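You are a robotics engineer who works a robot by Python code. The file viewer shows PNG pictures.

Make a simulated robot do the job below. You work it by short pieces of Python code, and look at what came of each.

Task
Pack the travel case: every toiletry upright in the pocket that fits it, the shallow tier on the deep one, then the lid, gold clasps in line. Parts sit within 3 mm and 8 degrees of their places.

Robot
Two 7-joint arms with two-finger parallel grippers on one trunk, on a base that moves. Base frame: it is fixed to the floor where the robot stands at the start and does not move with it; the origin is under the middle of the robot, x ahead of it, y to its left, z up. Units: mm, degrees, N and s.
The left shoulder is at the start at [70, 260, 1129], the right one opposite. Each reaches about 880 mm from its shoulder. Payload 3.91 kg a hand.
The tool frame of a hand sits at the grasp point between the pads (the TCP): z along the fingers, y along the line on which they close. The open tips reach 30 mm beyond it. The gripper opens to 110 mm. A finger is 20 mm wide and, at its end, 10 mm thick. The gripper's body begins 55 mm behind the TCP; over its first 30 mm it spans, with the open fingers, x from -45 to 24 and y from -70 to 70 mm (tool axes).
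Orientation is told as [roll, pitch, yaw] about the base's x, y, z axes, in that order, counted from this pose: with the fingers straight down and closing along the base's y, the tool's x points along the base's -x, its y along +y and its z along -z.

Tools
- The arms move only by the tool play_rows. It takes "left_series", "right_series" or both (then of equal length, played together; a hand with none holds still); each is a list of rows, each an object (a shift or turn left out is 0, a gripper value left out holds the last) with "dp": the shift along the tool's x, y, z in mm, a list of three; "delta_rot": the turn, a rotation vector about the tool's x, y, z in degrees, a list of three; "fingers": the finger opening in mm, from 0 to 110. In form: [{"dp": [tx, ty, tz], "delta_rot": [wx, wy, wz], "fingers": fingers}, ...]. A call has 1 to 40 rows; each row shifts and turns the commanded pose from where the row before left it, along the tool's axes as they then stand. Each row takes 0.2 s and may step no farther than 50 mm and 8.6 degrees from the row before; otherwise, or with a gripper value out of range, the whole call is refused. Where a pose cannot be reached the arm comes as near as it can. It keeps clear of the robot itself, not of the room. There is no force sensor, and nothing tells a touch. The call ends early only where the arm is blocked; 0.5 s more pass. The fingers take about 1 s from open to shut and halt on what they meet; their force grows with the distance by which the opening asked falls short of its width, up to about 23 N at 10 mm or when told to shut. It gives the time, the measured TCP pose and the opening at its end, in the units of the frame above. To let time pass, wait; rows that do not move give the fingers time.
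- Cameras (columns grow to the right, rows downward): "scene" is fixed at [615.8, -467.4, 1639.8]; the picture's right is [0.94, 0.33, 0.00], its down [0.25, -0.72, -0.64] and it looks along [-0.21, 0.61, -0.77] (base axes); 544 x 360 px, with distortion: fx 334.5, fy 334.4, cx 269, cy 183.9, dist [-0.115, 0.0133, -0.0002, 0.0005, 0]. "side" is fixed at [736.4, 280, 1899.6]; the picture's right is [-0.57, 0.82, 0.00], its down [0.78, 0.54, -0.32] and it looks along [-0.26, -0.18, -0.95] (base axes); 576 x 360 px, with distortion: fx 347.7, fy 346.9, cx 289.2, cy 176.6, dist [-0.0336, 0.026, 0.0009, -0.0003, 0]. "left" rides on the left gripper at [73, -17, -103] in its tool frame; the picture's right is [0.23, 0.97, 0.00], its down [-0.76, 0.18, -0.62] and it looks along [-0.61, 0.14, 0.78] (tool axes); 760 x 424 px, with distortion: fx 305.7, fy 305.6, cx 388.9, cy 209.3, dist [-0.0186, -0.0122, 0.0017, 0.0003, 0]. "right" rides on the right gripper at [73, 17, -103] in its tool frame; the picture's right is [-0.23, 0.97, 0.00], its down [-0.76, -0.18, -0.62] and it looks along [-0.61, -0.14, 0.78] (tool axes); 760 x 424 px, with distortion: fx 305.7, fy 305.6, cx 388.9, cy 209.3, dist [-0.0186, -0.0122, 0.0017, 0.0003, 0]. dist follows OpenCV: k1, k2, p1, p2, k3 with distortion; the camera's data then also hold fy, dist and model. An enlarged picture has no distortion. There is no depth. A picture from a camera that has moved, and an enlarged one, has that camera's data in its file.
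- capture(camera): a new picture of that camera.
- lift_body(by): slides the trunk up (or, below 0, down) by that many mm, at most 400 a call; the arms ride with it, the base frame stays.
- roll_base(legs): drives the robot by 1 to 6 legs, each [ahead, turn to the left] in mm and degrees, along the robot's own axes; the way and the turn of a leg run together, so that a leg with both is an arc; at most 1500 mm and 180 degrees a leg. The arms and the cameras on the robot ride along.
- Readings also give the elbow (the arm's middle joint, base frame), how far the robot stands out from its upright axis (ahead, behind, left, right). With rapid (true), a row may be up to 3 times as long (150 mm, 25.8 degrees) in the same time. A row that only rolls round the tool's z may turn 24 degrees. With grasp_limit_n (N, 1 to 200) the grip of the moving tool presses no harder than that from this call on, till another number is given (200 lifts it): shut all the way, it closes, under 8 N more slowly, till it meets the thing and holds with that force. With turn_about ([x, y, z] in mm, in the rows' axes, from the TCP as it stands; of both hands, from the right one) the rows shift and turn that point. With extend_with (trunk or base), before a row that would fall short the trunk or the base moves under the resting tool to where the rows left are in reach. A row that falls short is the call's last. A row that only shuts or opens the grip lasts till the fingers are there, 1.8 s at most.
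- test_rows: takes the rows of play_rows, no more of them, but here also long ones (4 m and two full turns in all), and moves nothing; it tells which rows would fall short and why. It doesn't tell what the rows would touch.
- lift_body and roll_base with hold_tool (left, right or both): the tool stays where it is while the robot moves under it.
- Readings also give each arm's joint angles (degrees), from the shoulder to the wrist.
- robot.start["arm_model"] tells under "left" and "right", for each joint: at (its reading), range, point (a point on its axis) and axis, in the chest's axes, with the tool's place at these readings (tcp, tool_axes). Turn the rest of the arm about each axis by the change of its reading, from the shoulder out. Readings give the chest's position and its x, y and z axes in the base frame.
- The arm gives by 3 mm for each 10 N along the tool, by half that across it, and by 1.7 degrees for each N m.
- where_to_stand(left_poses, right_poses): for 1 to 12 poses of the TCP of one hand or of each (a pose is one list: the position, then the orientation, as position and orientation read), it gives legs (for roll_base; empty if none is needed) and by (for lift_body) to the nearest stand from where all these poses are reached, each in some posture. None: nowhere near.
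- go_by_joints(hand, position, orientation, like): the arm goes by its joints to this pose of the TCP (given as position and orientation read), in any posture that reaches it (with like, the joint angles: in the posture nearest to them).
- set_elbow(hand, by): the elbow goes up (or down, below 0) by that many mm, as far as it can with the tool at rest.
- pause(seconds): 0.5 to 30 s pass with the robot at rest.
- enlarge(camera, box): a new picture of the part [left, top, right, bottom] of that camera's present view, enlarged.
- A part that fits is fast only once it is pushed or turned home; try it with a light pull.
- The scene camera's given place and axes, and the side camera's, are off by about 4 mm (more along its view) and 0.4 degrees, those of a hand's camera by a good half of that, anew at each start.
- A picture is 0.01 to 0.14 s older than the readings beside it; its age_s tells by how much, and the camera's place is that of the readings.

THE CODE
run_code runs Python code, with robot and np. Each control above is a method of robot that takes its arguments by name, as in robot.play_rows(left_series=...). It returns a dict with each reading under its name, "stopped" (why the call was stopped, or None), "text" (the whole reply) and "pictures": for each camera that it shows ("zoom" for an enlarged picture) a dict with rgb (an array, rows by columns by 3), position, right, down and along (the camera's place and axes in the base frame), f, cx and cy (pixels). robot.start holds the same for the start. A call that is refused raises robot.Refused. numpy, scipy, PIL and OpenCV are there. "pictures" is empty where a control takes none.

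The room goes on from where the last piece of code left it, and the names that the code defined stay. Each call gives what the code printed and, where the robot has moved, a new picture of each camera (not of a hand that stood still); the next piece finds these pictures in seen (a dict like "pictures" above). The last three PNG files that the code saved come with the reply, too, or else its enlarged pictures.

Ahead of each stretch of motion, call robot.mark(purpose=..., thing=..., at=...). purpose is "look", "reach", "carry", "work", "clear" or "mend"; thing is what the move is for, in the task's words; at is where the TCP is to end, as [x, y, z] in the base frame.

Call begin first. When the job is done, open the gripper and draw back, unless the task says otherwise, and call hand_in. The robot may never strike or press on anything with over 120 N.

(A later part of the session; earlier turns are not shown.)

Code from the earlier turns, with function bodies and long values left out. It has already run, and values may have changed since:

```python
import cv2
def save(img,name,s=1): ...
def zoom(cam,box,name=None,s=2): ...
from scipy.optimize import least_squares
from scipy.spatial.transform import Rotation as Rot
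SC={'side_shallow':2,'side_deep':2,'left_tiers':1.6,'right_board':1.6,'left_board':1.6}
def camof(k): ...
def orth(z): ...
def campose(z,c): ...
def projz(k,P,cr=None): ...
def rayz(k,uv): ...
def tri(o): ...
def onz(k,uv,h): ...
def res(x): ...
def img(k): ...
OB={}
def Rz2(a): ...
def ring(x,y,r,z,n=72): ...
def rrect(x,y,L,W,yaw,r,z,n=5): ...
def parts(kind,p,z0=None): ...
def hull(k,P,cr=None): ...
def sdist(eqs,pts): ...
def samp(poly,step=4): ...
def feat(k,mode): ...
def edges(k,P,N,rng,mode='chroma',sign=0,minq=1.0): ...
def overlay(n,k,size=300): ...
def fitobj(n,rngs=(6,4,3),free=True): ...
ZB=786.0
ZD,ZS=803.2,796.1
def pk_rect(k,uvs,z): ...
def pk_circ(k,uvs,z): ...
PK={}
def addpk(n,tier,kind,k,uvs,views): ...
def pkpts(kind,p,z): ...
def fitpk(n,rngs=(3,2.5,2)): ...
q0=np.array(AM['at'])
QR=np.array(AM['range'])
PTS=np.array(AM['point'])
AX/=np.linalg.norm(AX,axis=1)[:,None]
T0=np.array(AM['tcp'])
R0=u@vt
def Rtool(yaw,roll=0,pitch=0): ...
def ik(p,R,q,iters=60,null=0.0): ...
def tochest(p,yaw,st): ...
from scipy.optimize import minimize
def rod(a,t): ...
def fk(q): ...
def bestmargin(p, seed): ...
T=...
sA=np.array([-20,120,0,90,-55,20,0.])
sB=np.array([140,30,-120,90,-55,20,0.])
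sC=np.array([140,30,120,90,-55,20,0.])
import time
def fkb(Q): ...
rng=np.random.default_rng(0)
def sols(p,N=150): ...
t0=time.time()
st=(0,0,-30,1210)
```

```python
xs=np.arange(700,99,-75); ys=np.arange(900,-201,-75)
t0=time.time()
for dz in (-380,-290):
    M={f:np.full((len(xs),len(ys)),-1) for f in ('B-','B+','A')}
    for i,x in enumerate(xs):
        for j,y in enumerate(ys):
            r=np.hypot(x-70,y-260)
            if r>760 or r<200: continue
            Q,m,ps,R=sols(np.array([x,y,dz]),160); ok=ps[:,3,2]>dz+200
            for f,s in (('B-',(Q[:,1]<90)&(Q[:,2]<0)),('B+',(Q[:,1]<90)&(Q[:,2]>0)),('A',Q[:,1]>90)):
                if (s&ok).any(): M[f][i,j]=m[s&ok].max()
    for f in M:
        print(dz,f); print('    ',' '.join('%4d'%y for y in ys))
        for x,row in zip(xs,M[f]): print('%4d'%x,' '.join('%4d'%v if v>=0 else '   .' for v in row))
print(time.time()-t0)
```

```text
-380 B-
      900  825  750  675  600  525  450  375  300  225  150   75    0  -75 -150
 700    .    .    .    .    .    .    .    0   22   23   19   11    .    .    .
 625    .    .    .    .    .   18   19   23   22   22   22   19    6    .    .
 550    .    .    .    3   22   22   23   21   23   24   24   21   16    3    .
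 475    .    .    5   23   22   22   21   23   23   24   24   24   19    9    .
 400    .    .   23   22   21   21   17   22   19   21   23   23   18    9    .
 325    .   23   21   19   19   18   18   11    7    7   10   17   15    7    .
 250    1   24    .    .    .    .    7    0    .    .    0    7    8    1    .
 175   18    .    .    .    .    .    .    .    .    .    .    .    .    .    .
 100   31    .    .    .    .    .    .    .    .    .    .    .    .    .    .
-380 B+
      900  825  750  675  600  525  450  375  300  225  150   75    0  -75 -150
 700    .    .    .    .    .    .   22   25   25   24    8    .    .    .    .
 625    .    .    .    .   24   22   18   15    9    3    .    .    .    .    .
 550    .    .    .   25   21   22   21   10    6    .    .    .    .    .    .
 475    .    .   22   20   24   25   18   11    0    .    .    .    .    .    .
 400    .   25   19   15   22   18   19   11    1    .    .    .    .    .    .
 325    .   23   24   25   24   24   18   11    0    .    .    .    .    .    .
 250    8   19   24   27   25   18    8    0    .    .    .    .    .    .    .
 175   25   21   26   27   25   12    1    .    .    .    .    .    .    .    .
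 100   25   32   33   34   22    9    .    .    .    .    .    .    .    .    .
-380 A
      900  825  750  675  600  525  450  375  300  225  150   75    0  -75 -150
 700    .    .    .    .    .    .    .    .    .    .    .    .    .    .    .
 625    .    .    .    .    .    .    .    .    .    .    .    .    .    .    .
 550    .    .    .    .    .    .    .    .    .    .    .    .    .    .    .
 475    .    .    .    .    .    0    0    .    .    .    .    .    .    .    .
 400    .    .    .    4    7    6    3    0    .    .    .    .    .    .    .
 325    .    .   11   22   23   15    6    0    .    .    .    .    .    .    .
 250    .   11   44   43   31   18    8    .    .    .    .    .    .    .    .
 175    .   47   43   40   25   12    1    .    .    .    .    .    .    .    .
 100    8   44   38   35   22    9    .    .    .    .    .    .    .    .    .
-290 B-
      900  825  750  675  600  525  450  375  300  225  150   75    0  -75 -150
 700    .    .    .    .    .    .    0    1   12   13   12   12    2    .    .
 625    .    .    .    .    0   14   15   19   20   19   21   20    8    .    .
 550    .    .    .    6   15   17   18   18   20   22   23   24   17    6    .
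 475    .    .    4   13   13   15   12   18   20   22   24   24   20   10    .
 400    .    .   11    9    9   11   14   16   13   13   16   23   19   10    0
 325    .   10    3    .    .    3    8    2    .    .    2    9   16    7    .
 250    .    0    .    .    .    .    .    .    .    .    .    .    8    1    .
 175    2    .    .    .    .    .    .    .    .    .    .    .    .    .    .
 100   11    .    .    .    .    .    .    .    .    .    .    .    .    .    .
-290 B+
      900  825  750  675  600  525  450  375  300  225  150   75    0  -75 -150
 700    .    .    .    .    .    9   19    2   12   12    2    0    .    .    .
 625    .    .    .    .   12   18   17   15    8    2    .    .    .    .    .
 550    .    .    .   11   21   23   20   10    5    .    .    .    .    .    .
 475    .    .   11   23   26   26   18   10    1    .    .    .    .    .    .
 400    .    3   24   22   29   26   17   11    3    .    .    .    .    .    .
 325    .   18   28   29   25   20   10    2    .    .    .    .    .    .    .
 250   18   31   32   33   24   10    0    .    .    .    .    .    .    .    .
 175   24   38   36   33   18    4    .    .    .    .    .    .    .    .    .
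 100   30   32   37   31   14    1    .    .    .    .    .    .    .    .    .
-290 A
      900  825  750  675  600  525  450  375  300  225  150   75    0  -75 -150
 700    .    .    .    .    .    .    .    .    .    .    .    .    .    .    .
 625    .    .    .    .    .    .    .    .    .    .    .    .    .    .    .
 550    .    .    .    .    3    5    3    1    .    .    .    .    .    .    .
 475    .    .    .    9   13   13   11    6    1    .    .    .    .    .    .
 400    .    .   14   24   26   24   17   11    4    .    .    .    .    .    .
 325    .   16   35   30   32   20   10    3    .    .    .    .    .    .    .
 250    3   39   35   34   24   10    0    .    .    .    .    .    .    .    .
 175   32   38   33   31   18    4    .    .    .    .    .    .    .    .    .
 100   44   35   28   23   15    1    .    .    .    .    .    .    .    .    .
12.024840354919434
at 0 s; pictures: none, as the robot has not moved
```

```python
def solsB(Ps,N=24):
    M=len(Ps); p=np.repeat(Ps,N,0); n=M*N
    Q=np.c_[rng.uniform(60,150,n),rng.uniform(-10,70,n),rng.uniform(-147,-95,n),rng.uniform(30,135,n),rng.uniform(-80,-30,n),rng.uniform(-30,60,n),np.zeros(n)]
    lo=QR[:6,0].copy();hi=QR[:6,1].copy();hi[1]=88;hi[2]=-60
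    for it in range(16):
        t,R,ps,ax=fkb(Q); zc=R[:,:,2]; e=np.c_[(p-t)/250,np.array([0,0,-1])-zc]
        J=np.concatenate([np.cross(ax,t[:,None]-ps)/250,np.cross(ax,zc[:,None])],2)[:,:6].transpose(0,2,1)
        dq=np.degrees(np.einsum('nji,nj->ni',J,np.linalg.solve(J@J.transpose(0,2,1)+1e-3*np.eye(6),e[...,None])[...,0]))
        dq*=np.minimum(1,30/np.maximum(np.abs(dq).max(1),1e-9))[:,None]; Q[:,:6]=np.clip(Q[:,:6]+dq,lo,hi)
    ok=(np.linalg.norm(e,axis=1)<4e-3)&(ps[:,3,2]>p[:,2]+190)
    m=np.where(ok,np.minimum(Q-QR[:,0],QR[:,1]-Q)[:,:6].min(1),-5)
    return m.reshape(M,N).max(1)
gx=np.arange(150,781,30.);gy=np.arange(-180,931,30.);gz=np.array([-500,-450,-400,-350,-300,-250.])
G=np.full((len(gx),len(gy),len(gz)),-5.); t0=time.time()
XX,YY=np.meshgrid(gx,gy,indexing='ij'); rr=np.hypot(XX-70,YY-260); msk=(rr>200)&(rr<700)
for k,z in enumerate(gz):
    G[:,:,k][msk]=solsB(np.c_[XX[msk],YY[msk],np.full(msk.sum(),z)],40)
print(time.time()-t0)
from scipy.interpolate import RegularGridInterpolator as RGI
MG=RGI((gx,gy,gz),G,bounds_error=False,fill_value=-5)
PK['nail']=dict(tier='D',kind='circ',p=np.array([421.2,377.,27.]),views=[])
def needs(ns):
    P=[]
    for n in ns:
        o=OB[n];h=o['p'][2];k=PK[n]; zg=ZB+h-10+30
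        P+=[[*o['p'][:2],zg],[*o['p'][:2],zg+45],[*k['p'][:2],zg],[*k['p'][:2],zg+(80 if k['tier']=='D' else 50)]]
    return np.array(P)
def stm(P,st):
    return MG(np.c_[(P[:,:2]-st[:2])@Rz2(-st[2]).T,P[:,2]-st[3]])
deep=[n for n in PK if PK[n]['tier']=='D']; shal=[n for n in PK if PK[n]['tier']=='S']
import itertools
for nm,ns in (('deep',deep),('shal',shal),('all',deep+shal)):
    P=needs(ns); out=[]
    for st in itertools.product([-30,0,25,50],range(-220,61,20),range(-44,13,4),[1170,1200,1230,1260,1290]):
        out.append((stm(P,np.array(st,float)).min(),st))
    out.sort(reverse=True); print(nm,[(round(a,1),b) for a,b in out[:6]])
for bx in (0,40):
  for h in (0,-6,-12,-18,-24,-30,-36):
    st=np.array([bx,0,h,1230.]); print(st,' '.join('%s:%d/%d'%(n[:4],stm(needs([n]),st)[:2].min(),stm(needs([n]),st)[2:].min()) for n in deep+shal))
```

```text
16.1295108795166
deep [(np.float64(-2.7), (50, -220, -4, 1260)), (np.float64(-3.9), (50, -200, -4, 1260)), (np.float64(-4.1), (50, -220, -4, 1290)), (np.float64(-4.1), (25, -200, -8, 1260)), (np.float64(-4.3), (25, -220, -8, 1260)), (np.float64(-4.4), (25, -220, -8, 1290))]
shal [(np.float64(11.4), (25, 0, -24, 1290)), (np.float64(10.9), (25, 60, -28, 1290)), (np.float64(10.9), (0, 20, -32, 1290)), (np.float64(10.7), (0, 0, -32, 1290)), (np.float64(10.6), (50, 20, -20, 1290)), (np.float64(10.4), (0, 40, -32, 1290))]
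all [(np.float64(-5.0), (50, 60, 12, 1230)), (np.float64(-5.0), (50, 60, 12, 1200)), (np.float64(-5.0), (50, 60, 4, 1260)), (np.float64(-5.0), (50, 60, 4, 1230)), (np.float64(-5.0), (50, 60, 4, 1200)), (np.float64(-5.0), (50, 60, 4, 1170))]
[   0.    0.    0. 1230.] soap:23/18 scen:19/19 wax:-5/19 lips:23/17 nigh:-5/14 flos:24/14 buds:-5/14 plas:-5/16 sham:-5/15 nail:24/17 pill:-5/21 lens:22/18 shad:-5/-5 buff:-5/-5 eyes:-5/20 blus:23/7 balm:7/-5 powd:23/-4
[   0.    0.   -6. 1230.] soap:22/15 scen:22/17 wax:3/17 lips:18/14 nigh:-5/8 flos:24/9 buds:6/9 plas:-5/13 sham:-5/12 nail:24/14 pill:-5/22 lens:24/21 shad:1/-5 buff:-5/-2 eyes:3/21 blus:23/18 balm:13/-5 powd:22/2
[   0.    0.  -12. 1230.] soap:22/11 scen:22/14 wax:12/14 lips:13/10 nigh:-5/-4 flos:23/-3 buds:17/0 plas:-5/7 sham:-5/7 nail:22/10 pill:1/21 lens:22/21 shad:15/-5 buff:-5/9 eyes:10/21 blus:23/20 balm:18/2 powd:17/19
[   0.    0.  -18. 1230.] soap:21/-2 scen:22/9 wax:19/7 lips:7/-2 nigh:-5/-5 flos:22/-5 buds:19/-5 plas:-5/-4 sham:-4/-4 nail:19/-2 pill:15/21 lens:17/19 shad:21/0 buff:-4/19 eyes:16/20 blus:22/20 balm:23/17 powd:12/20
[   0.    0.  -24. 1230.] soap:19/-5 scen:21/-3 wax:25/-5 lips:0/-5 nigh:2/-5 flos:21/-5 buds:19/-5 plas:-5/-5 sham:2/-5 nail:14/-5 pill:23/20 lens:12/18 shad:22/7 buff:3/19 eyes:21/18 blus:22/18 balm:24/19 powd:7/20
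[   0.    0.  -30. 1230.] soap:17/-5 scen:20/-5 wax:24/-5 lips:-3/-5 nigh:14/-5 flos:20/-5 buds:18/-5 plas:-1/-5 sham:18/-5 nail:9/-5 pill:23/16 lens:7/12 shad:22/18 buff:20/19 eyes:25/15 blus:21/8 balm:23/19 powd:3/19
[   0.    0.  -36. 1230.] soap:13/-5 scen:18/-5 wax:24/-5 lips:-5/-5 nigh:20/-5 flos:18/-5 buds:16/-5 plas:12/-5 sham:20/-5 nail:3/-5 pill:23/2 lens:0/-4 shad:21/18 buff:21/17 eyes:24/-4 blus:19/-5 balm:19/18 powd:0/18
[  40.    0.    0. 1230.] soap:23/17 scen:22/18 wax:-5/18 lips:17/16 nigh:-5/12 flos:24/12 buds:13/12 plas:-5/15 sham:-5/14 nail:24/13 pill:-5/22 lens:20/21 shad:4/-5 buff:-5/4 eyes:-5/22 blus:23/20 balm:7/0 powd:20/7
[  40.    0.   -6. 1230.] soap:22/13 scen:23/16 wax:5/15 lips:11/12 nigh:-5/-2 flos:24/4 buds:20/6 plas:-5/11 sham:-5/10 nail:22/8 pill:-3/22 lens:21/21 shad:21/0 buff:-5/19 eyes:2/22 blus:23/21 balm:12/13 powd:15/20
[  40.    0.  -12. 1230.] soap:21/6 scen:23/12 wax:12/11 lips:6/6 nigh:-4/-5 flos:23/-5 buds:20/-5 plas:-5/0 sham:-5/0 nail:17/4 pill:8/21 lens:17/20 shad:22/10 buff:-1/20 eyes:9/21 blus:23/20 balm:17/20 powd:9/21
[  40.    0.  -18. 1230.] soap:18/-5 scen:22/5 wax:18/0 lips:0/-5 nigh:6/-5 flos:22/-5 buds:20/-5 plas:-5/-5 sham:5/-5 nail:11/-4 pill:18/20 lens:11/19 shad:23/18 buff:12/20 eyes:14/20 blus:22/19 balm:21/20 powd:4/21
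[  40.    0.  -24. 1230.] soap:14/-5 scen:21/-5 wax:24/-5 lips:-5/-5 nigh:18/-5 flos:21/-5 buds:19/-5 plas:0/-5 sham:20/-5 nail:6/-5 pill:24/18 lens:6/16 shad:22/19 buff:21/19 eyes:19/17 blus:21/17 balm:23/20 powd:0/20
[  40.    0.  -30. 1230.] soap:10/-5 scen:19/-4 wax:24/-5 lips:-5/-5 nigh:21/-5 flos:16/-5 buds:17/-5 plas:14/-5 sham:21/-5 nail:1/-5 pill:24/15 lens:1/-4 shad:22/19 buff:22/18 eyes:23/5 blus:20/-4 balm:19/18 powd:-3/18
[  40.    0.  -36. 1230.] soap:6/-5 scen:18/-5 wax:24/-5 lips:-5/-5 nigh:21/-5 flos:12/-5 buds:15/-5 plas:20/-5 sham:21/-5 nail:-2/-5 pill:24/-5 lens:-3/-5 shad:21/6 buff:22/1 eyes:24/-5 blus:18/-5 balm:14/1 powd:-4/16
at 0 s; pictures: none, as the robot has not moved
```

```python
def solsA(Ps,N=24):
    M=len(Ps); p=np.repeat(Ps,N,0); n=M*N
    Q=np.c_[rng.uniform(-60,120,n),rng.uniform(100,147,n),rng.uniform(-140,70,n),rng.uniform(30,135,n),rng.uniform(-80,-20,n),rng.uniform(-30,60,n),np.zeros(n)]
    lo=QR[:6,0].copy();hi=QR[:6,1].copy();lo[1]=95
    for it in range(20):
        t,R,ps,ax=fkb(Q); zc=R[:,:,2]; e=np.c_[(p-t)/250,np.array([0,0,-1])-zc]
        J=np.concatenate([np.cross(ax,t[:,None]-ps)/250,np.cross(ax,zc[:,None])],2)[:,:6].transpose(0,2,1)
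        dq=np.degrees(np.einsum('nji,nj->ni',J,np.linalg.solve(J@J.transpose(0,2,1)+1e-3*np.eye(6),e[...,None])[...,0]))
        dq*=np.minimum(1,30/np.maximum(np.abs(dq).max(1),1e-9))[:,None]; Q[:,:6]=np.clip(Q[:,:6]+dq,lo,hi)
    ok=(np.linalg.norm(e,axis=1)<4e-3)&(ps[:,3,2]>p[:,2]+190)
    m=np.where(ok,np.minimum(Q-QR[:,0],QR[:,1]-Q)[:,:6].min(1),-5)
    return m.reshape(M,N).max(1)
ax_=np.arange(-390,751,30.);ay_=np.arange(200,961,30.);az_=np.array([-370,-320,-270,-220,-170,-120.])
GA=np.full((len(ax_),len(ay_),len(az_)),-5.)
XX,YY=np.meshgrid(ax_,ay_,indexing='ij'); rr=np.hypot(XX-70,YY-260); msk=(rr>200)&(rr<700)
for k,z in enumerate(az_): GA[:,:,k][msk]=solsA(np.c_[XX[msk],YY[msk],np.full(msk.sum(),z)],50)
MA=RGI((ax_,ay_,az_),GA,bounds_error=False,fill_value=-5)
def stmA(P,st): return MA(np.c_[(P[:,:2]-st[:2])@Rz2(-st[2]).T,P[:,2]-st[3]])
P=needs(['plasters','shampoo','night']); out=[]
for st in itertools.product([-30,0,25,50],range(-120,61,20),range(-76,-30,4),[1050,1075,1100,1129,1160]):
    out.append((stmA(P,np.array(st,float)).min(),st))
out.sort(reverse=True); print([(round(a,1),b) for a,b in out[:10]])
for d in (0,60):
 for z in (1080,1129):
  for h in (-48,-54,-60,-66):
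    st=np.array([d*np.cos(np.radians(h)),d*np.sin(np.radians(h)),h,z]); print(st,' '.join('%s:%d/%d'%(n[:4],stmA(needs([n]),st)[:2].min(),stmA(needs([n]),st)[2:].min()) for n in deep+shal))
```

```text
[(np.float64(12.2), (-30, -120, -48, 1075)), (np.float64(11.6), (50, -120, -44, 1100)), (np.float64(11.2), (25, -120, -48, 1129)), (np.float64(11.1), (0, -100, -48, 1100)), (np.float64(10.8), (-30, -80, -52, 1100)), (np.float64(10.5), (-30, -100, -52, 1129)), (np.float64(10.4), (25, -100, -48, 1129)), (np.float64(10.4), (25, -100, -48, 1100)), (np.float64(10.3), (50, -120, -44, 1075)), (np.float64(10.3), (0, -80, -48, 1075))]
[   0.   -0.  -48. 1080.] soap:2/12 scen:24/6 wax:0/8 lips:-5/9 nigh:12/9 flos:5/9 buds:26/8 plas:1/-2 sham:4/14 nail:-5/-2 pill:4/23 lens:-5/23 shad:27/34 buff:16/29 eyes:-4/22 blus:21/27 balm:-2/30 powd:-5/29
[   0.   -0.  -54. 1080.] soap:2/12 scen:23/0 wax:7/15 lips:-5/9 nigh:21/6 flos:3/4 buds:24/4 plas:9/5 sham:12/11 nail:-5/-1 pill:11/19 lens:-5/23 shad:27/34 buff:25/27 eyes:-1/18 blus:20/24 balm:-5/29 powd:-5/26
[   0.   -0.  -60. 1080.] soap:1/6 scen:21/6 wax:6/11 lips:-5/6 nigh:25/-2 flos:1/1 buds:23/-1 plas:17/0 sham:19/6 nail:-5/1 pill:18/16 lens:-5/20 shad:27/23 buff:28/27 eyes:0/18 blus:18/19 balm:-5/27 powd:-4/24
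[   0.   -0.  -66. 1080.] soap:3/2 scen:17/2 wax:2/0 lips:-5/2 nigh:27/-5 flos:0/-4 buds:19/-4 plas:23/-5 sham:22/1 nail:-5/-3 pill:19/18 lens:-5/15 shad:24/6 buff:28/23 eyes:-5/17 blus:13/15 balm:-5/24 powd:-5/22
[   0.   -0.  -48. 1129.] soap:3/17 scen:25/8 wax:-3/11 lips:-5/14 nigh:7/13 flos:6/15 buds:29/9 plas:0/6 sham:1/17 nail:-5/0 pill:0/28 lens:-5/27 shad:27/39 buff:10/34 eyes:-4/27 blus:23/31 balm:-4/35 powd:-5/33
[   0.   -0.  -54. 1129.] soap:3/15 scen:24/7 wax:4/14 lips:-5/16 nigh:15/6 flos:4/8 buds:29/8 plas:5/12 sham:9/13 nail:-5/6 pill:7/23 lens:-5/26 shad:32/32 buff:19/31 eyes:-4/22 blus:22/28 balm:-5/33 powd:-5/31
[   0.   -0.  -60. 1129.] soap:3/9 scen:23/7 wax:7/14 lips:-5/8 nigh:26/0 flos:2/2 buds:26/2 plas:12/4 sham:16/7 nail:-5/4 pill:13/21 lens:-5/24 shad:32/21 buff:31/33 eyes:0/23 blus:21/21 balm:-5/30 powd:-5/27
[   0.   -0.  -66. 1129.] soap:5/4 scen:21/7 wax:3/5 lips:-4/3 nigh:31/-4 flos:1/-3 buds:22/-3 plas:22/-2 sham:25/3 nail:-5/-2 pill:19/27 lens:-5/16 shad:29/6 buff:33/25 eyes:-5/20 blus:17/16 balm:-4/22 powd:-5/27
[  40.15  -44.59  -48.   1080.  ] soap:-1/14 scen:18/-2 wax:1/14 lips:-5/11 nigh:21/6 flos:-4/5 buds:24/6 plas:9/6 sham:10/12 nail:-5/-1 pill:8/19 lens:-5/21 shad:28/34 buff:25/27 eyes:-4/18 blus:15/25 balm:-5/28 powd:-4/26
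[  35.27  -48.54  -54.   1080.  ] soap:-1/7 scen:17/7 wax:0/11 lips:-5/7 nigh:24/3 flos:-4/2 buds:22/0 plas:17/0 sham:18/8 nail:-5/3 pill:14/16 lens:-5/21 shad:27/29 buff:28/27 eyes:-5/19 blus:16/22 balm:-5/28 powd:-5/23
[  30.    -51.96  -60.   1080.  ] soap:1/5 scen:17/4 wax:-5/4 lips:-4/3 nigh:26/-3 flos:-3/-3 buds:19/-2 plas:23/-2 sham:22/5 nail:-5/-3 pill:12/17 lens:-5/17 shad:24/15 buff:28/25 eyes:-5/19 blus:14/19 balm:-5/25 powd:-5/23
[  24.4   -54.81  -66.   1080.  ] soap:4/0 scen:12/0 wax:-5/1 lips:-4/-3 nigh:26/-5 flos:-1/-4 buds:16/-5 plas:25/-5 sham:24/5 nail:-5/-4 pill:9/15 lens:-5/12 shad:20/-1 buff:26/20 eyes:-5/13 blus:10/9 balm:-5/18 powd:-5/20
[  40.15  -44.59  -48.   1129.  ] soap:0/18 scen:18/5 wax:-1/13 lips:-5/15 nigh:16/8 flos:-2/9 buds:29/9 plas:5/12 sham:8/14 nail:-5/6 pill:4/23 lens:-5/25 shad:30/37 buff:19/31 eyes:-5/22 blus:17/30 balm:-5/32 powd:-4/31
[  35.27  -48.54  -54.   1129.  ] soap:0/11 scen:18/7 wax:0/15 lips:-5/9 nigh:26/4 flos:-3/3 buds:26/0 plas:12/5 sham:15/10 nail:-5/6 pill:10/20 lens:-5/26 shad:31/18 buff:31/31 eyes:-5/23 blus:18/24 balm:-5/33 powd:-5/27
[  30.    -51.96  -60.   1129.  ] soap:3/5 scen:18/8 wax:-3/8 lips:-5/5 nigh:30/0 flos:-2/0 buds:23/0 plas:21/0 sham:24/6 nail:-5/0 pill:14/24 lens:-5/18 shad:29/7 buff:32/27 eyes:-5/22 blus:17/18 balm:-5/24 powd:-5/29
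[  24.4   -54.81  -66.   1129.  ] soap:6/1 scen:16/2 wax:-4/1 lips:-4/0 nigh:31/-5 flos:0/-4 buds:19/-5 plas:29/-5 sham:26/5 nail:-5/-4 pill:11/18 lens:-5/13 shad:24/-1 buff:31/22 eyes:-5/14 blus:16/9 balm:-5/18 powd:-4/23
at 0 s; pictures: none, as the robot has not moved
```

```python
def rows_from(p,R,way):
    rows=[]
    for (p2,R2,f) in way:
        r={'dp':(R.T@(np.asarray(p2,float)-p)).tolist(),'delta_rot':np.degrees(Rot.from_matrix(R.T@R2).as_rotvec()).tolist()}
        if f is not None: r['fingers']=float(f)
        rows.append(r); p=np.asarray(p2,float);R=R2
    return rows
def emul(way,st):
    out=[]
    for x,y,z,yaw in way:
        p,R=tochest([x,y,z],yaw,st); out.append((p+[0,0,1129.1],R,None))
    return out
def seq(n,y1,y2):
    o=OB[n];k=PK[n];zg=ZB+o['p'][2]-12+30; up=zg+(85 if k['tier']=='D' else 55)
    a=o['p'][:2];b=k['p'][:2]
    return [(*a,zg+50,y1),(*a,zg,y1),(*a,up,y1),(*b,up,y2),(*b,zg-2,y2),(*b,up-20,y2)]
pL=np.array([520.2,383,1138.6])
def tst(way,st):
    w=emul(way,st); y=way[0][3]-st[2]
    mid=((pL+w[0][0])/2,Rtool(y/2),None)
    try: return robot.test_rows(left_series=rows_from(pL,Rtool(0),[mid]+w))['text'].split('\n')[0]
    except Exception as e: return 'ERR '+str(e)
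for st in [(0,0,-54,1129.1),(0,0,-58,1129.1),(0,0,-56,1100),(26,-31,-54,1129.1),(0,-90,-48,1110),(30,-100,-46,1110)]:
    print(st,tst(seq('plasters',-168,-184)+seq('shampoo',-180,-184)+seq('night',-180,-184),st))
```

```text
(0, 0, -54, 1129.1) ERR row 17 goes too far
(0, 0, -58, 1129.1) ERR row 17 goes too far
(0, 0, -56, 1100) ERR row 17 goes too far
(26, -31, -54, 1129.1) ERR row 17 goes too far
(0, -90, -48, 1110) ERR row 17 goes too far
(30, -100, -46, 1110) ERR row 17 goes too far
at 0 s; pictures: scene, side
```

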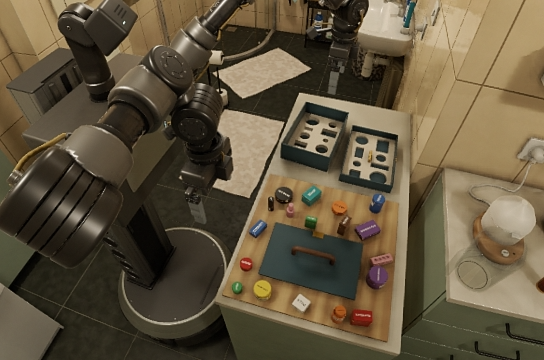

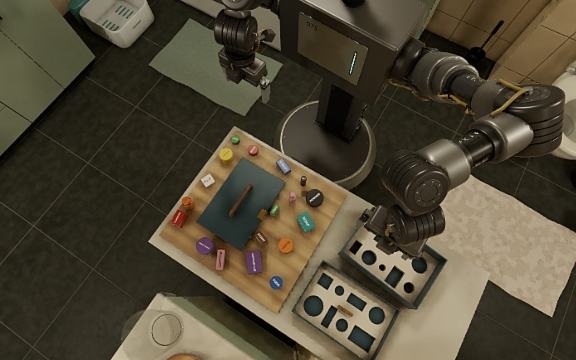

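```python
for st in [(0,0,-54,1129.1),(0,0,-58,1129.1),(0,0,-56,1100),(26,-31,-54,1129.1),(0,-90,-48,1110),(30,-100,-46,1110)]:
    print(st,tst(seq('plasters',-168,-184)+seq('shampoo',-180,-184),st))
    print('      night',tst(seq('night',-180,-184)+seq('buds',-180,-184),st))
```

```text
(0, 0, -54, 1129.1) left hand would fall short: row 5, 6, 7, 8 (row 5: joint 2, 5 at its end (1 is at the shoulder); short by 98.0 mm and 2.0 degrees; another posture of the arm reaches the last pose; with extend_with the robot looks for a place from which the rows are in reach)
      night every row is in reach
(0, 0, -58, 1129.1) left hand would fall short: row 5, 6, 7, 8 (row 5: joint 2, 5 at its end (1 is at the shoulder); short by 138.0 mm and 3.0 degrees; another posture of the arm reaches the last pose; with extend_with the robot looks for a place from which the rows are in reach)
      night every row is in reach
(0, 0, -56, 1100) left hand would fall short: row 5, 6, 7, 8 (row 5: joint 2, 5 at its end (1 is at the shoulder); short by 126.0 mm and 3.0 degrees; another posture of the arm reaches the last pose; with extend_with the robot looks for a place from which the rows are in reach)
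      night left hand would fall short: row 5, 6, 7, 8, 11, 12, 13 (row 5: joint 2, 5 at its end (1 is at the shoulder); short by 183.0 mm and 1.0 degrees; another posture of the arm reaches the last pose; with extend_with the robot looks for a place from which the rows are in reach)
(26, -31, -54, 1129.1) left hand would fall short: row 5, 6, 7, 8 (row 5: joint 2, 5 at its end (1 is at the shoulder); short by 139.0 mm and 3.0 degrees; another posture of the arm reaches the last pose; with extend_with the robot looks for a place from which the rows are in reach)
      night every row is in reach
(0, -90, -48, 1110) left hand would fall short: row 5, 6, 7, 8 (row 5: joint 2, 5 at its end (1 is at the shoulder); short by 73.0 mm and 2.0 degrees; another posture of the arm reaches the last pose; with extend_with the robot looks for a place from which the rows are in reach)
      night every row is in reach
(30, -100, -46, 1110) left hand would fall short: row 5, 6, 7, 8 (row 5: joint 2, 5 at its end (1 is at the shoulder); short by 93.0 mm and 2.0 degrees; another posture of the arm reaches the last pose; with extend_with the robot looks for a place from which the rows are in reach)
      night left hand would fall short: row 11, 12, 13 (row 11: joint 2, 5 at its end (1 is at the shoulder); short by 61.0 mm and 0.0 degrees; another posture of the arm reaches the last pose; with extend_with the robot looks for a place from which the rows are in reach)
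at 0 s; pictures: scene, side
```

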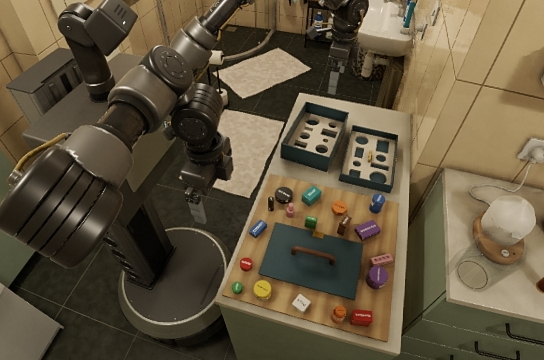

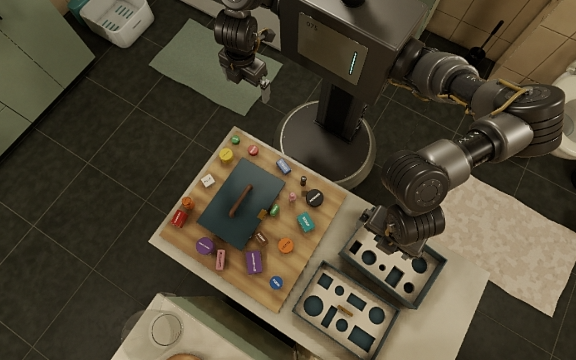

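```python
def shoulder(st): return np.array(st[:2])+Rz2(st[2])@[70,260]
def via(a,b,st,n=3):
    s=shoulder(st); a=np.array(a,float);b=np.array(b,float); da=a[:2]-s; db=b[:2]-s
    ra,rb=np.linalg.norm(da),np.linalg.norm(db); ta,tb=np.arctan2(da[1],da[0]),np.arctan2(db[1],db[0]); out=[]
    for u in np.linspace(0,1,n+2)[1:-1]:
        r=ra+(rb-ra)*u; t=ta+(tb-ta)*u; c=a+(b-a)*u; out.append((s[0]+r*np.cos(t),s[1]+r*np.sin(t),c[2],c[3]))
    return out
def seqv(items,st):
    W=[]
    for n,y1,y2 in items:
        s=seq(n,y1,y2)
        if W: W+=via(W[-1],s[0],st)
        W+=s[:3]+via(s[2],s[3],st)+s[3:]
    return W
for st in [(0,0,-52,1129.1),(0,0,-54,1129.1),(0,0,-56,1129.1),(0,0,-54,1150),(20,-24,-52,1129.1)]:
    print(st,tst(seqv([('plasters',-168,-184),('shampoo',-180,-184)],st),st)[:150])
    print('      night',tst(seqv([('shampoo',-180,-184),('night',-180,-184)],st),st)[:150])
    print('      buffer',tst(seqv([('buffer',-147,-179),('shadow',-136,-89),('scent',-107,-184)],st),st)[:150])
pR=np.array([370.7,-110,1128.1])
def tstR(way,st):
    w=[]
    for x,y,z,yaw in way:
        p,_=tochest([x,y,z],yaw,st); w.append((np.array([p[0],-p[1],p[2]+1129.1]),Rtool(-(yaw-st[2])),None))
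    y=-(way[0][3]-st[2]); mid=(np.array([450,-200,1000.]),Rtool(y/2),None)
    try: return robot.test_rows(right_series=rows_from(pR,Rtool(0),[mid]+w))['text'].split('\n')[0]
    except Exception as e: return 'ERR '+str(e)
for st in [(0,0,-8,1230),(0,0,-12,1230),(0,0,-12,1280),(0,0,-20,1250),(0,0,-26,1250)]:
    print(st)
    for n in ['wax','lips','nail','soap','floss','pills','lenses','powder','eyes','balm','blush']:
        print('   ',n,tstR(seqv([(n,-180,-180)],st),st)[:130])
```

```text
night every row is in reach
      buffer every row is in reach
(20, -24, -52, 1129.1) every row is in reach
      night every row is in reach
      buffer every row is in reach
(0, 0, -8, 1230)
    wax right hand would fall short: row 1, 2, 3, 4, 5, 6, 7, 8, 9, 10 (row 1: joint 3, 7 at its end (1 is at the shoulder); short by 147.
    lips right hand would fall short: row 1, 2, 3, 4, 5, 6, 7, 8, 9, 10 (row 1: joint 3, 7 at its end (1 is at the shoulder); short by 147.
    nail right hand would fall short: row 1, 2, 3, 4, 5, 6, 7, 8, 9, 10 (row 1: joint 3, 7 at its end (1 is at the shoulder); short by 147.
    soap right hand would fall short: row 1, 2, 3, 4, 5, 6, 7, 8, 9, 10 (row 1: joint 3, 7 at its end (1 is at the shoulder); short by 147.
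    floss right hand would fall short: row 1, 2, 3, 4, 5, 6, 7, 8, 9, 10 (row 1: joint 3, 7 at its end (1 is at the shoulder); short by 147.
    pills right hand would fall short: row 1, 2, 3, 4, 5, 6, 7, 8, 9, 10 (row 1: joint 3, 7 at its end (1 is at the shoulder); short by 147.
    lenses right hand would fall short: row 1, 2, 3, 4, 5, 6, 7, 8, 9, 10 (row 1: joint 3, 7 at its end (1 is at the shoulder); short by 147.
    powder right hand would fall short: row 1, 2, 3, 4, 5, 6, 7, 8, 9, 10 (row 1: joint 3, 7 at its end (1 is at the shoulder); short by 147.
    eyes right hand would fall short: row 1, 2, 3, 4, 5, 6, 7, 8, 9, 10 (row 1: joint 3, 7 at its end (1 is at the shoulder); short by 147.
    balm right hand would fall short: row 1, 2, 3, 4, 5, 6, 7, 8, 9, 10 (row 1: joint 3, 7 at its end (1 is at the shoulder); short by 147.
    blush right hand would fall short: row 1, 2, 3, 4, 5, 6, 7, 8, 9, 10 (row 1: joint 3, 7 at its end (1 is at the shoulder); short by 147.
(0, 0, -12, 1230)
    wax right hand would fall short: row 1, 2, 3, 4, 5, 6, 7, 8, 9, 10 (row 1: joint 3, 7 at its end (1 is at the shoulder); short by 147.
    lips right hand would fall short: row 1, 2, 3, 4, 5, 6, 7, 8, 9, 10 (row 1: joint 3, 7 at its end (1 is at the shoulder); short by 147.
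    nail right hand would fall short: row 1, 2, 3, 4, 5, 6, 7, 8, 9, 10 (row 1: joint 3, 7 at its end (1 is at the shoulder); short by 147.
    soap right hand would fall short: row 1, 2, 3, 4, 5, 6, 7, 8, 9, 10 (row 1: joint 3, 7 at its end (1 is at the shoulder); short by 147.
    floss right hand would fall short: row 1, 2, 3, 4, 5, 6, 7, 8, 9, 10 (row 1: joint 3, 7 at its end (1 is at the shoulder); short by 147.
    pills right hand would fall short: row 1, 2, 3, 4, 5, 6, 7, 8, 9, 10 (row 1: joint 3, 7 at its end (1 is at the shoulder); short by 147.
    lenses right hand would fall short: row 1, 2, 3, 4, 5, 6, 7, 8, 9, 10 (row 1: joint 3, 7 at its end (1 is at the shoulder); short by 147.
    powder right hand would fall short: row 1, 2, 3, 4, 5, 6, 7, 8, 9, 10 (row 1: joint 3, 7 at its end (1 is at the shoulder); short by 147.
    eyes right hand would fall short: row 1, 2, 3, 4, 5, 6, 7, 8, 9, 10 (row 1: joint 3, 7 at its end (1 is at the shoulder); short by 147.
    balm right hand would fall short: row 1, 2, 3, 4, 5, 6, 7, 8, 9, 10 (row 1: joint 3, 7 at its end (1 is at the shoulder); short by 147.
    blush right hand would fall short: row 1, 2, 3, 4, 5, 6, 7, 8, 9, 10 (row 1: joint 3, 7 at its end (1 is at the shoulder); short by 147.
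(0, 0, -12, 1280)
    wax right hand would fall short: row 1, 2, 3, 4, 5, 6, 7, 8, 9, 10 (row 1: joint 3, 7 at its end (1 is at the shoulder); short by 147.
    lips right hand would fall short: row 1, 2, 3, 4, 5, 6, 7, 8, 9, 10 (row 1: joint 3, 7 at its end (1 is at the shoulder); short by 147.
    nail right hand would fall short: row 1, 2, 3, 4, 5, 6, 7, 8, 9, 10 (row 1: joint 3, 7 at its end (1 is at the shoulder); short by 147.
    soap right hand would fall short: row 1, 2, 3, 4, 5, 6, 7, 8, 9, 10 (row 1: joint 3, 7 at its end (1 is at the shoulder); short by 147.
    floss right hand would fall short: row 1, 2, 3, 4, 5, 6, 7, 8, 9, 10 (row 1: joint 3, 7 at its end (1 is at the shoulder); short by 147.
    pills right hand would fall short: row 1, 2, 3, 4, 5, 6, 7, 8, 9, 10 (row 1: joint 3, 7 at its end (1 is at the shoulder); short by 147.
    lenses right hand would fall short: row 1, 2, 3, 4, 5, 6, 7, 8, 9, 10 (row 1: joint 3, 7 at its end (1 is at the shoulder); short by 147.
    powder right hand would fall short: row 1, 2, 3, 4, 5, 6, 7, 8, 9, 10 (row 1: joint 3, 7 at its end (1 is at the shoulder); short by 147.
    eyes right hand would fall short: row 1, 2, 3, 4, 5, 6, 7, 8, 9, 10 (row 1: joint 3, 7 at its end (1 is at the shoulder); short by 147.
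    balm right hand would fall short: row 1, 2, 3, 4, 5, 6, 7, 8, 9, 10 (row 1: joint 3, 7 at its end (1 is at the shoulder); short by 147.
    blush right hand would fall short: row 1, 2, 3, 4, 5, 6, 7, 8, 9, 10 (row 1: joint 3, 7 at its end (1 is at the shoulder); short by 147.
(0, 0, -20, 1250)
    wax right hand would fall short: row 1, 2, 3, 4, 5, 6, 7, 8, 9, 10 (row 1: joint 7 at its end (1 is at the shoulder); short by 155.0 m
    lips right hand would fall short: row 1, 2, 3, 4, 5, 6, 7, 8, 9, 10 (row 1: joint 7 at its end (1 is at the shoulder); short by 155.0 m
    nail right hand would fall short: row 1, 2, 3, 4, 5, 6, 7, 8, 9, 10 (row 1: joint 7 at its end (1 is at the shoulder); short by 155.0 m
    soap right hand would fall short: row 1, 2, 3, 4, 5, 6, 7, 8, 9, 10 (row 1: joint 7 at its end (1 is at the shoulder); short by 155.0 m
    floss right hand would fall short: row 1, 2, 3, 4, 5, 6, 7, 8, 9, 10 (row 1: joint 7 at its end (1 is at the shoulder); short by 155.0 m
    pills right hand would fall short: row 1, 2, 3, 4, 5, 6, 7, 8, 9, 10 (row 1: joint 7 at its end (1 is at the shoulder); short by 155.0 m
    lenses right hand would fall short: row 1, 2, 3, 4, 5, 6, 7, 8, 9, 10 (row 1: joint 7 at its end (1 is at the shoulder); short by 155.0 m
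    powder right hand would fall short: row 1, 2, 3, 4, 5, 6, 7, 8, 9, 10 (row 1: joint 7 at its end (1 is at the shoulder); short by 155.0 m
    eyes right hand would fall short: row 1, 2, 3, 4, 5, 6, 7, 8, 9, 10 (row 1: joint 7 at its end (1 is at the shoulder); short by 155.0 m
    balm right hand would fall short: row 1, 2, 3, 4, 5, 6, 7, 8, 9, 10 (row 1: joint 7 at its end (1 is at the shoulder); short by 155.0 m
    blush right hand would fall short: row 1, 2, 3, 4, 5, 6, 7, 8, 9, 10 (row 1: joint 7 at its end (1 is at the shoulder); short by 155.0 m
(0, 0, -26, 1250)
    wax right hand would fall short: row 1, 2, 3, 4, 5, 6, 7, 8, 9, 10 (row 1: joint 3, 7 at its end (1 is at the shoulder); short by 144.
    lips right hand would fall short: row 1, 2, 3, 4, 5, 6, 7, 8, 9, 10 (row 1: joint 3, 7 at its end (1 is at the shoulder); short by 144.
    nail right hand would fall short: row 1, 2, 3, 4, 5, 6, 7, 8, 9, 10 (row 1: joint 3, 7 at its end (1 is at the shoulder); short by 144.
    soap right hand would fall short: row 1, 2, 3, 4, 5, 6, 7, 8, 9, 10 (row 1: joint 3, 7 at its end (1 is at the shoulder); short by 144.
    floss right hand would fall short: row 1, 2, 3, 4, 5, 6, 7, 8, 9, 10 (row 1: joint 3, 7 at its end (1 is at the shoulder); short by 144.
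    pills right hand would fall short: row 1, 2, 3, 4, 5, 6, 7, 8, 9, 10 (row 1: joint 3, 7 at its end (1 is at the shoulder); short by 144.
    lenses right hand would fall short: row 1, 2, 3, 4, 5, 6, 7, 8, 9, 10 (row 1: joint 3, 7 at its end (1 is at the shoulder); short by 144.
    powder right hand would fall short: row 1, 2, 3, 4, 5, 6, 7, 8, 9, 10 (row 1: joint 3, 7 at its end (1 is at the shoulder); short by 144.
    eyes right hand would fall short: row 1, 2, 3, 4, 5, 6, 7, 8, 9, 10 (row 1: joint 3, 7 at its end (1 is at the shoulder); short by 144.
    balm right hand would fall short: row 1, 2, 3, 4, 5, 6, 7, 8, 9, 10 (row 1: joint 3, 7 at its end (1 is at the shoulder); short by 144.
    blush right hand would fall short: row 1, 2, 3, 4, 5, 6, 7, 8, 9, 10 (row 1: joint 3, 7 at its end (1 is at the shoulder); short by 144.
at 0 s; pictures: scene, side
```

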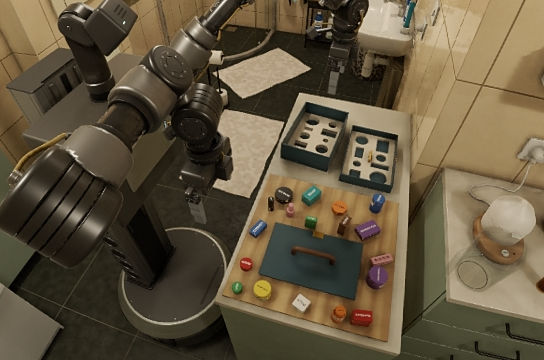

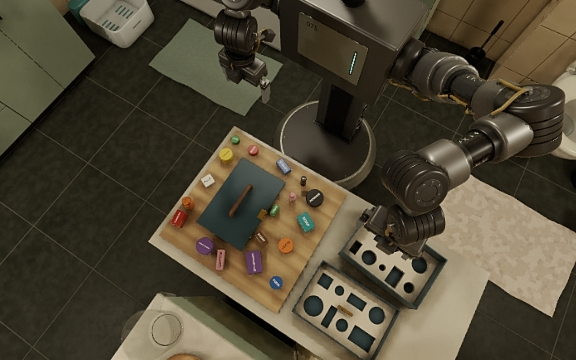

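```python
import re
def short(t):
    if 'every row' in t: return 'ok'
    m=re.search(r'\(row (\d+): ([^;(]*)',t); s=re.search(r'short by ([\d.]+)',t)
    return 'r%s %s %s'%(m.group(1),m.group(2).replace('at its end','').strip(),s.group(1) if s else '') if m else t[:80]
for st in [(0,0,-50,1129.1),(0,0,-52,1129.1),(0,0,-54,1129.1),(0,0,-56,1129.1),(0,0,-54,1150),(20,-24,-52,1129.1)]:
    print(st,{n[:4]:short(tst(seqv([(n,-180,-180)],st),st)) for n in ['plasters','shampoo','night','buds','scent','soap','floss','wax','pills','blush']})
for st in [(0,0,-8,1230),(0,0,-12,1230),(0,0,-12,1280),(0,0,-18,1260),(0,0,-26,1250)]:
    print(st,{n[:4]:short(tstR(seqv([(n,180,180)],st),st)) for n in ['wax','lips','nail','soap','floss','pills','lenses','powder','eyes','balm','blush']})
```

```text
(0, 0, -50, 1129.1) {'plas': 'ok', 'sham': 'ok', 'nigh': 'ok', 'buds': 'ok', 'scen': 'ok', 'soap': 'ok', 'flos': 'ok', 'wax': 'ok', 'pill': 'ok', 'blus': 'ok'}
(0, 0, -52, 1129.1) {'plas': 'ok', 'sham': 'ok', 'nigh': 'ok', 'buds': 'ok', 'scen': 'ok', 'soap': 'ok', 'flos': 'ok', 'wax': 'ok', 'pill': 'ok', 'blus': 'ok'}
(0, 0, -54, 1129.1) {'plas': 'ok', 'sham': 'ok', 'nigh': 'ok', 'buds': 'ok', 'scen': 'ok', 'soap': 'ok', 'flos': 'ok', 'wax': 'ok', 'pill': 'ok', 'blus': 'ok'}
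(0, 0, -56, 1129.1) {'plas': 'ok', 'sham': 'ok', 'nigh': 'ok', 'buds': 'ok', 'scen': 'r8 joint 2, 5 11.0', 'soap': 'ok', 'flos': 'r8 joint 2, 5 135.0', 'wax': 'ok', 'pill': 'ok', 'blus': 'ok'}
(0, 0, -54, 1150) {'plas': 'ok', 'sham': 'ok', 'nigh': 'ok', 'buds': 'ok', 'scen': 'ok', 'soap': 'ok', 'flos': 'ok', 'wax': 'ok', 'pill': 'ok', 'blus': 'ok'}
(20, -24, -52, 1129.1) {'plas': 'ok', 'sham': 'ok', 'nigh': 'ok', 'buds': 'ok', 'scen': 'ok', 'soap': 'ok', 'flos': 'ok', 'wax': 'ok', 'pill': 'ok', 'blus': 'ok'}
(0, 0, -8, 1230) {'wax': 'ok', 'lips': 'ok', 'nail': 'ok', 'soap': 'ok', 'flos': 'ok', 'pill': 'r2 joint 2 9.0', 'lens': 'ok', 'powd': 'ok', 'eyes': 'ok', 'balm': 'r8 joint 3 16.0', 'blus': 'ok'}
(0, 0, -12, 1230) {'wax': 'ok', 'lips': 'ok', 'nail': 'ok', 'soap': 'ok', 'flos': 'ok', 'pill': 'ok', 'lens': 'ok', 'powd': 'ok', 'eyes': 'ok', 'balm': 'ok', 'blus': 'ok'}
(0, 0, -12, 1280) {'wax': 'ok', 'lips': 'ok', 'nail': 'ok', 'soap': 'ok', 'flos': 'ok', 'pill': 'ok', 'lens': 'ok', 'powd': 'ok', 'eyes': 'ok', 'balm': 'r9 joint 3 39.0', 'blus': 'ok'}
(0, 0, -18, 1260) {'wax': 'ok', 'lips': 'ok', 'nail': 'ok', 'soap': 'ok', 'flos': 'ok', 'pill': 'ok', 'lens': 'ok', 'powd': 'ok', 'eyes': 'ok', 'balm': 'ok', 'blus': 'ok'}
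(0, 0, -26, 1250) {'wax': 'ok', 'lips': 'r4 joint 3, 4 12.0', 'nail': 'ok', 'soap': 'ok', 'flos': 'ok', 'pill': 'ok', 'lens': 'ok', 'powd': 'ok', 'eyes': 'ok', 'balm': 'ok', 'blus': 'ok'}
at 0 s; pictures: scene, side
```

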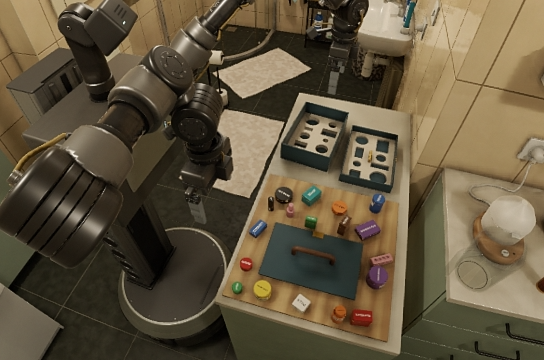

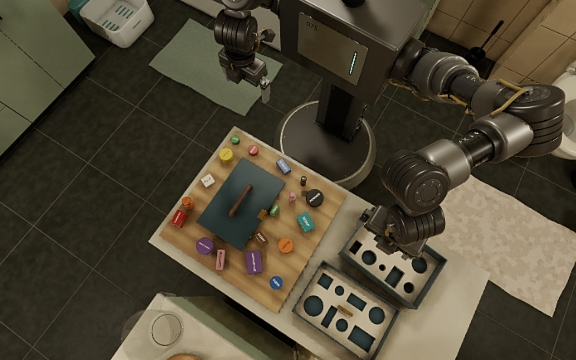

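```python
def projraw(pic,P,c=np.zeros(6)):
    p,R=campose(pic,c); q=(np.atleast_2d(P)-p)@R
    K=np.array([[pic['f'],0,pic['cx']],[0,pic.get('fy',pic['f']),pic['cy']],[0,0,1]])
    return cv2.projectPoints(q,np.zeros(3),np.zeros(3),K,np.array(pic.get('dist',np.zeros(5)),float))[0][:,0]
for c in ('side','scene'):
    pic=robot.start['pictures'][c]; a=cv2.resize(pic['rgb'],None,fx=2,fy=2,interpolation=cv2.INTER_CUBIC)
    t=np.radians(np.arange(-20,-125,-3))
    for r,z,col in ((600,0,(255,0,0)),(600,400,(255,255,0)),(600,800,(0,255,0))):
        uv=projraw(pic,np.c_[r*np.cos(t),r*np.sin(t),np.full(len(t),z)])*2
        for u in uv:
            if np.abs(u).max()<3000: cv2.circle(a,tuple(map(int,u)),3,col,-1)
    save(a,'sw_'+c+'.png')
zoom('right',[0,0,380,424],'right_room',1.5)
```

```text
at 0 s; pictures: sw_side.png, sw_scene.png, right_room.png
```

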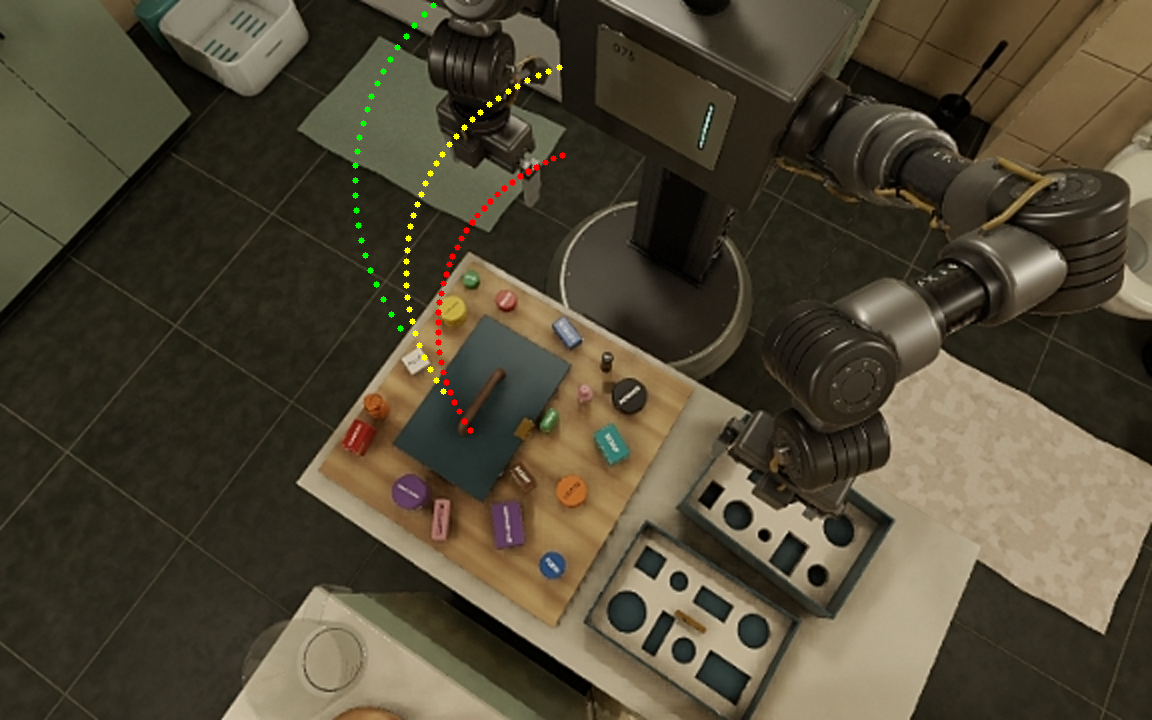

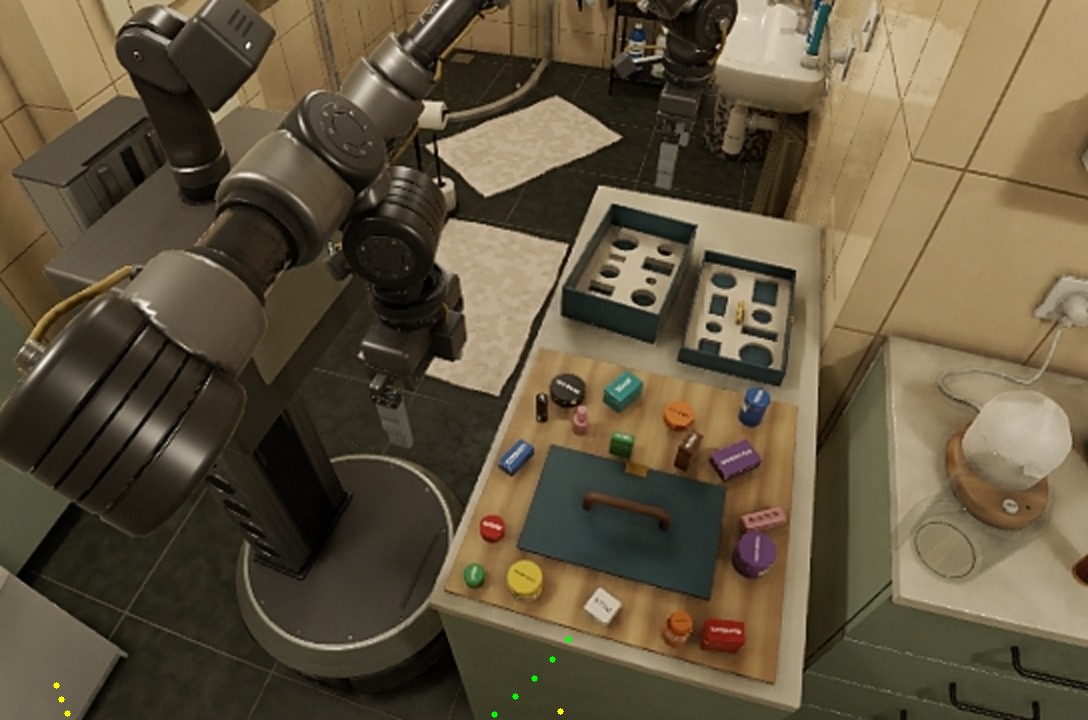

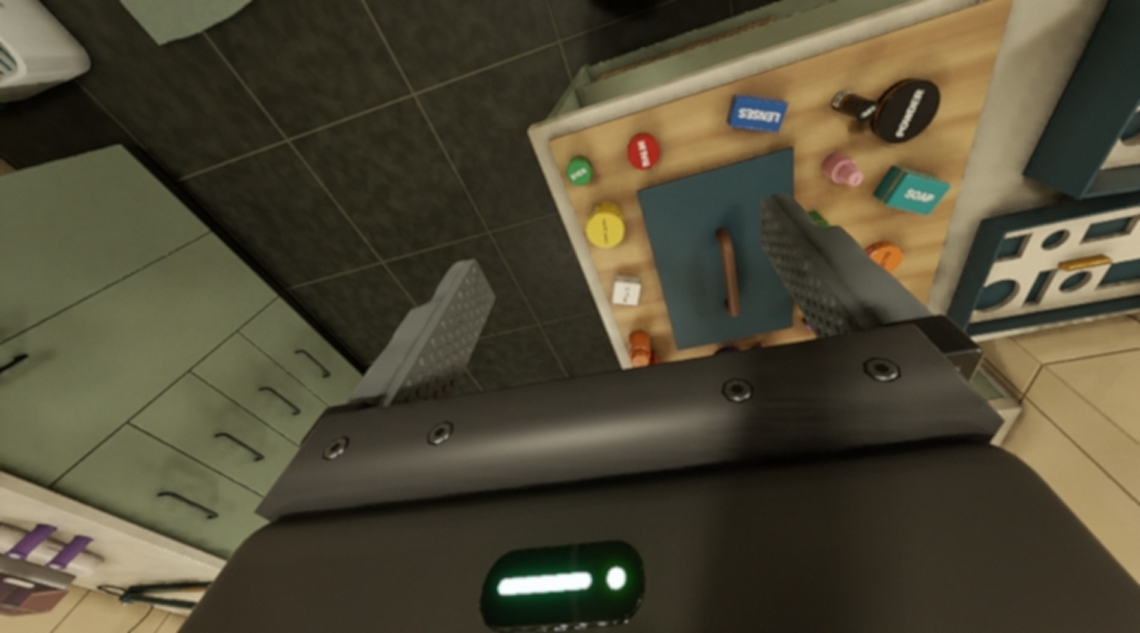

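```python
zoom('left',[185,100,312,215],'left_f1',1.6);SC['left_f1']=1.6
zoom('left',[470,150,600,270],'left_f2',1.6);SC['left_f2']=1.6
def drop(k,top,z,bot):
    P=onz(k,top,z); s=least_squares(lambda h:projz(k,[P[0],P[1],h[0]])-bot,[z-10]); return s.x[0],s.fun
print('deep floor',drop('scene_deep',(674,300),ZD,(662,333)),drop('scene_deep',(401,415),ZD,(397,447)))
print('shallow floor',drop('scene_shallow',(696,194),ZS,(694,210)),drop('scene_shallow',(479,273),ZS,(477,288)))
print('deep bottom',drop('scene_deep',(738,589),852.6,(711,730)),drop('scene_deep',(263,447),852.6,(257,592)))
print('shallow wall bottom',drop('scene_shallow',(852,668),821.4,(824,735)),drop('scene_shallow',(316,540),821.4,(299,611)))
print('tab',tri({'scene_shallow':(630,314),'side_shallow2':(641,431),'left_tiers':(461,481)}),tri({'scene_shallow':(613,404),'side_shallow2':(534,361),'left_tiers':(375,471)}))
print('handle',tri({'scene_lid':(600,315),'side_lid':(591,355)}))
zoom('scene',[335,165,400,200],'scene_plug',2.2);SC['scene_plug']=2.2
```

```text
deep floor (np.float64(785.6241040000391), array([6.48, 1.05])) (np.float64(786.6120060928379), array([1.37, 0.11]))
shallow floor (np.float64(788.4823617856224), array([-3.04, -1.02])) (np.float64(788.7380455546819), array([-1.99, -0.55]))
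deep bottom (np.float64(781.0298419222737), array([-1.01, -0.2 ])) (np.float64(779.3854886464483), array([0.35, 0.01]))
shallow wall bottom (np.float64(787.1147954596065), array([-1.79, -0.8 ])) (np.float64(785.1036309578079), array([-0.42, -0.1 ]))
tab [677.33 466.65 809.3 ] [679.17 415.97 812.65]
handle [585.12 -11.04 831.31]
at 0 s; pictures: left_f1.png, left_f2.png, scene_plug.png
```

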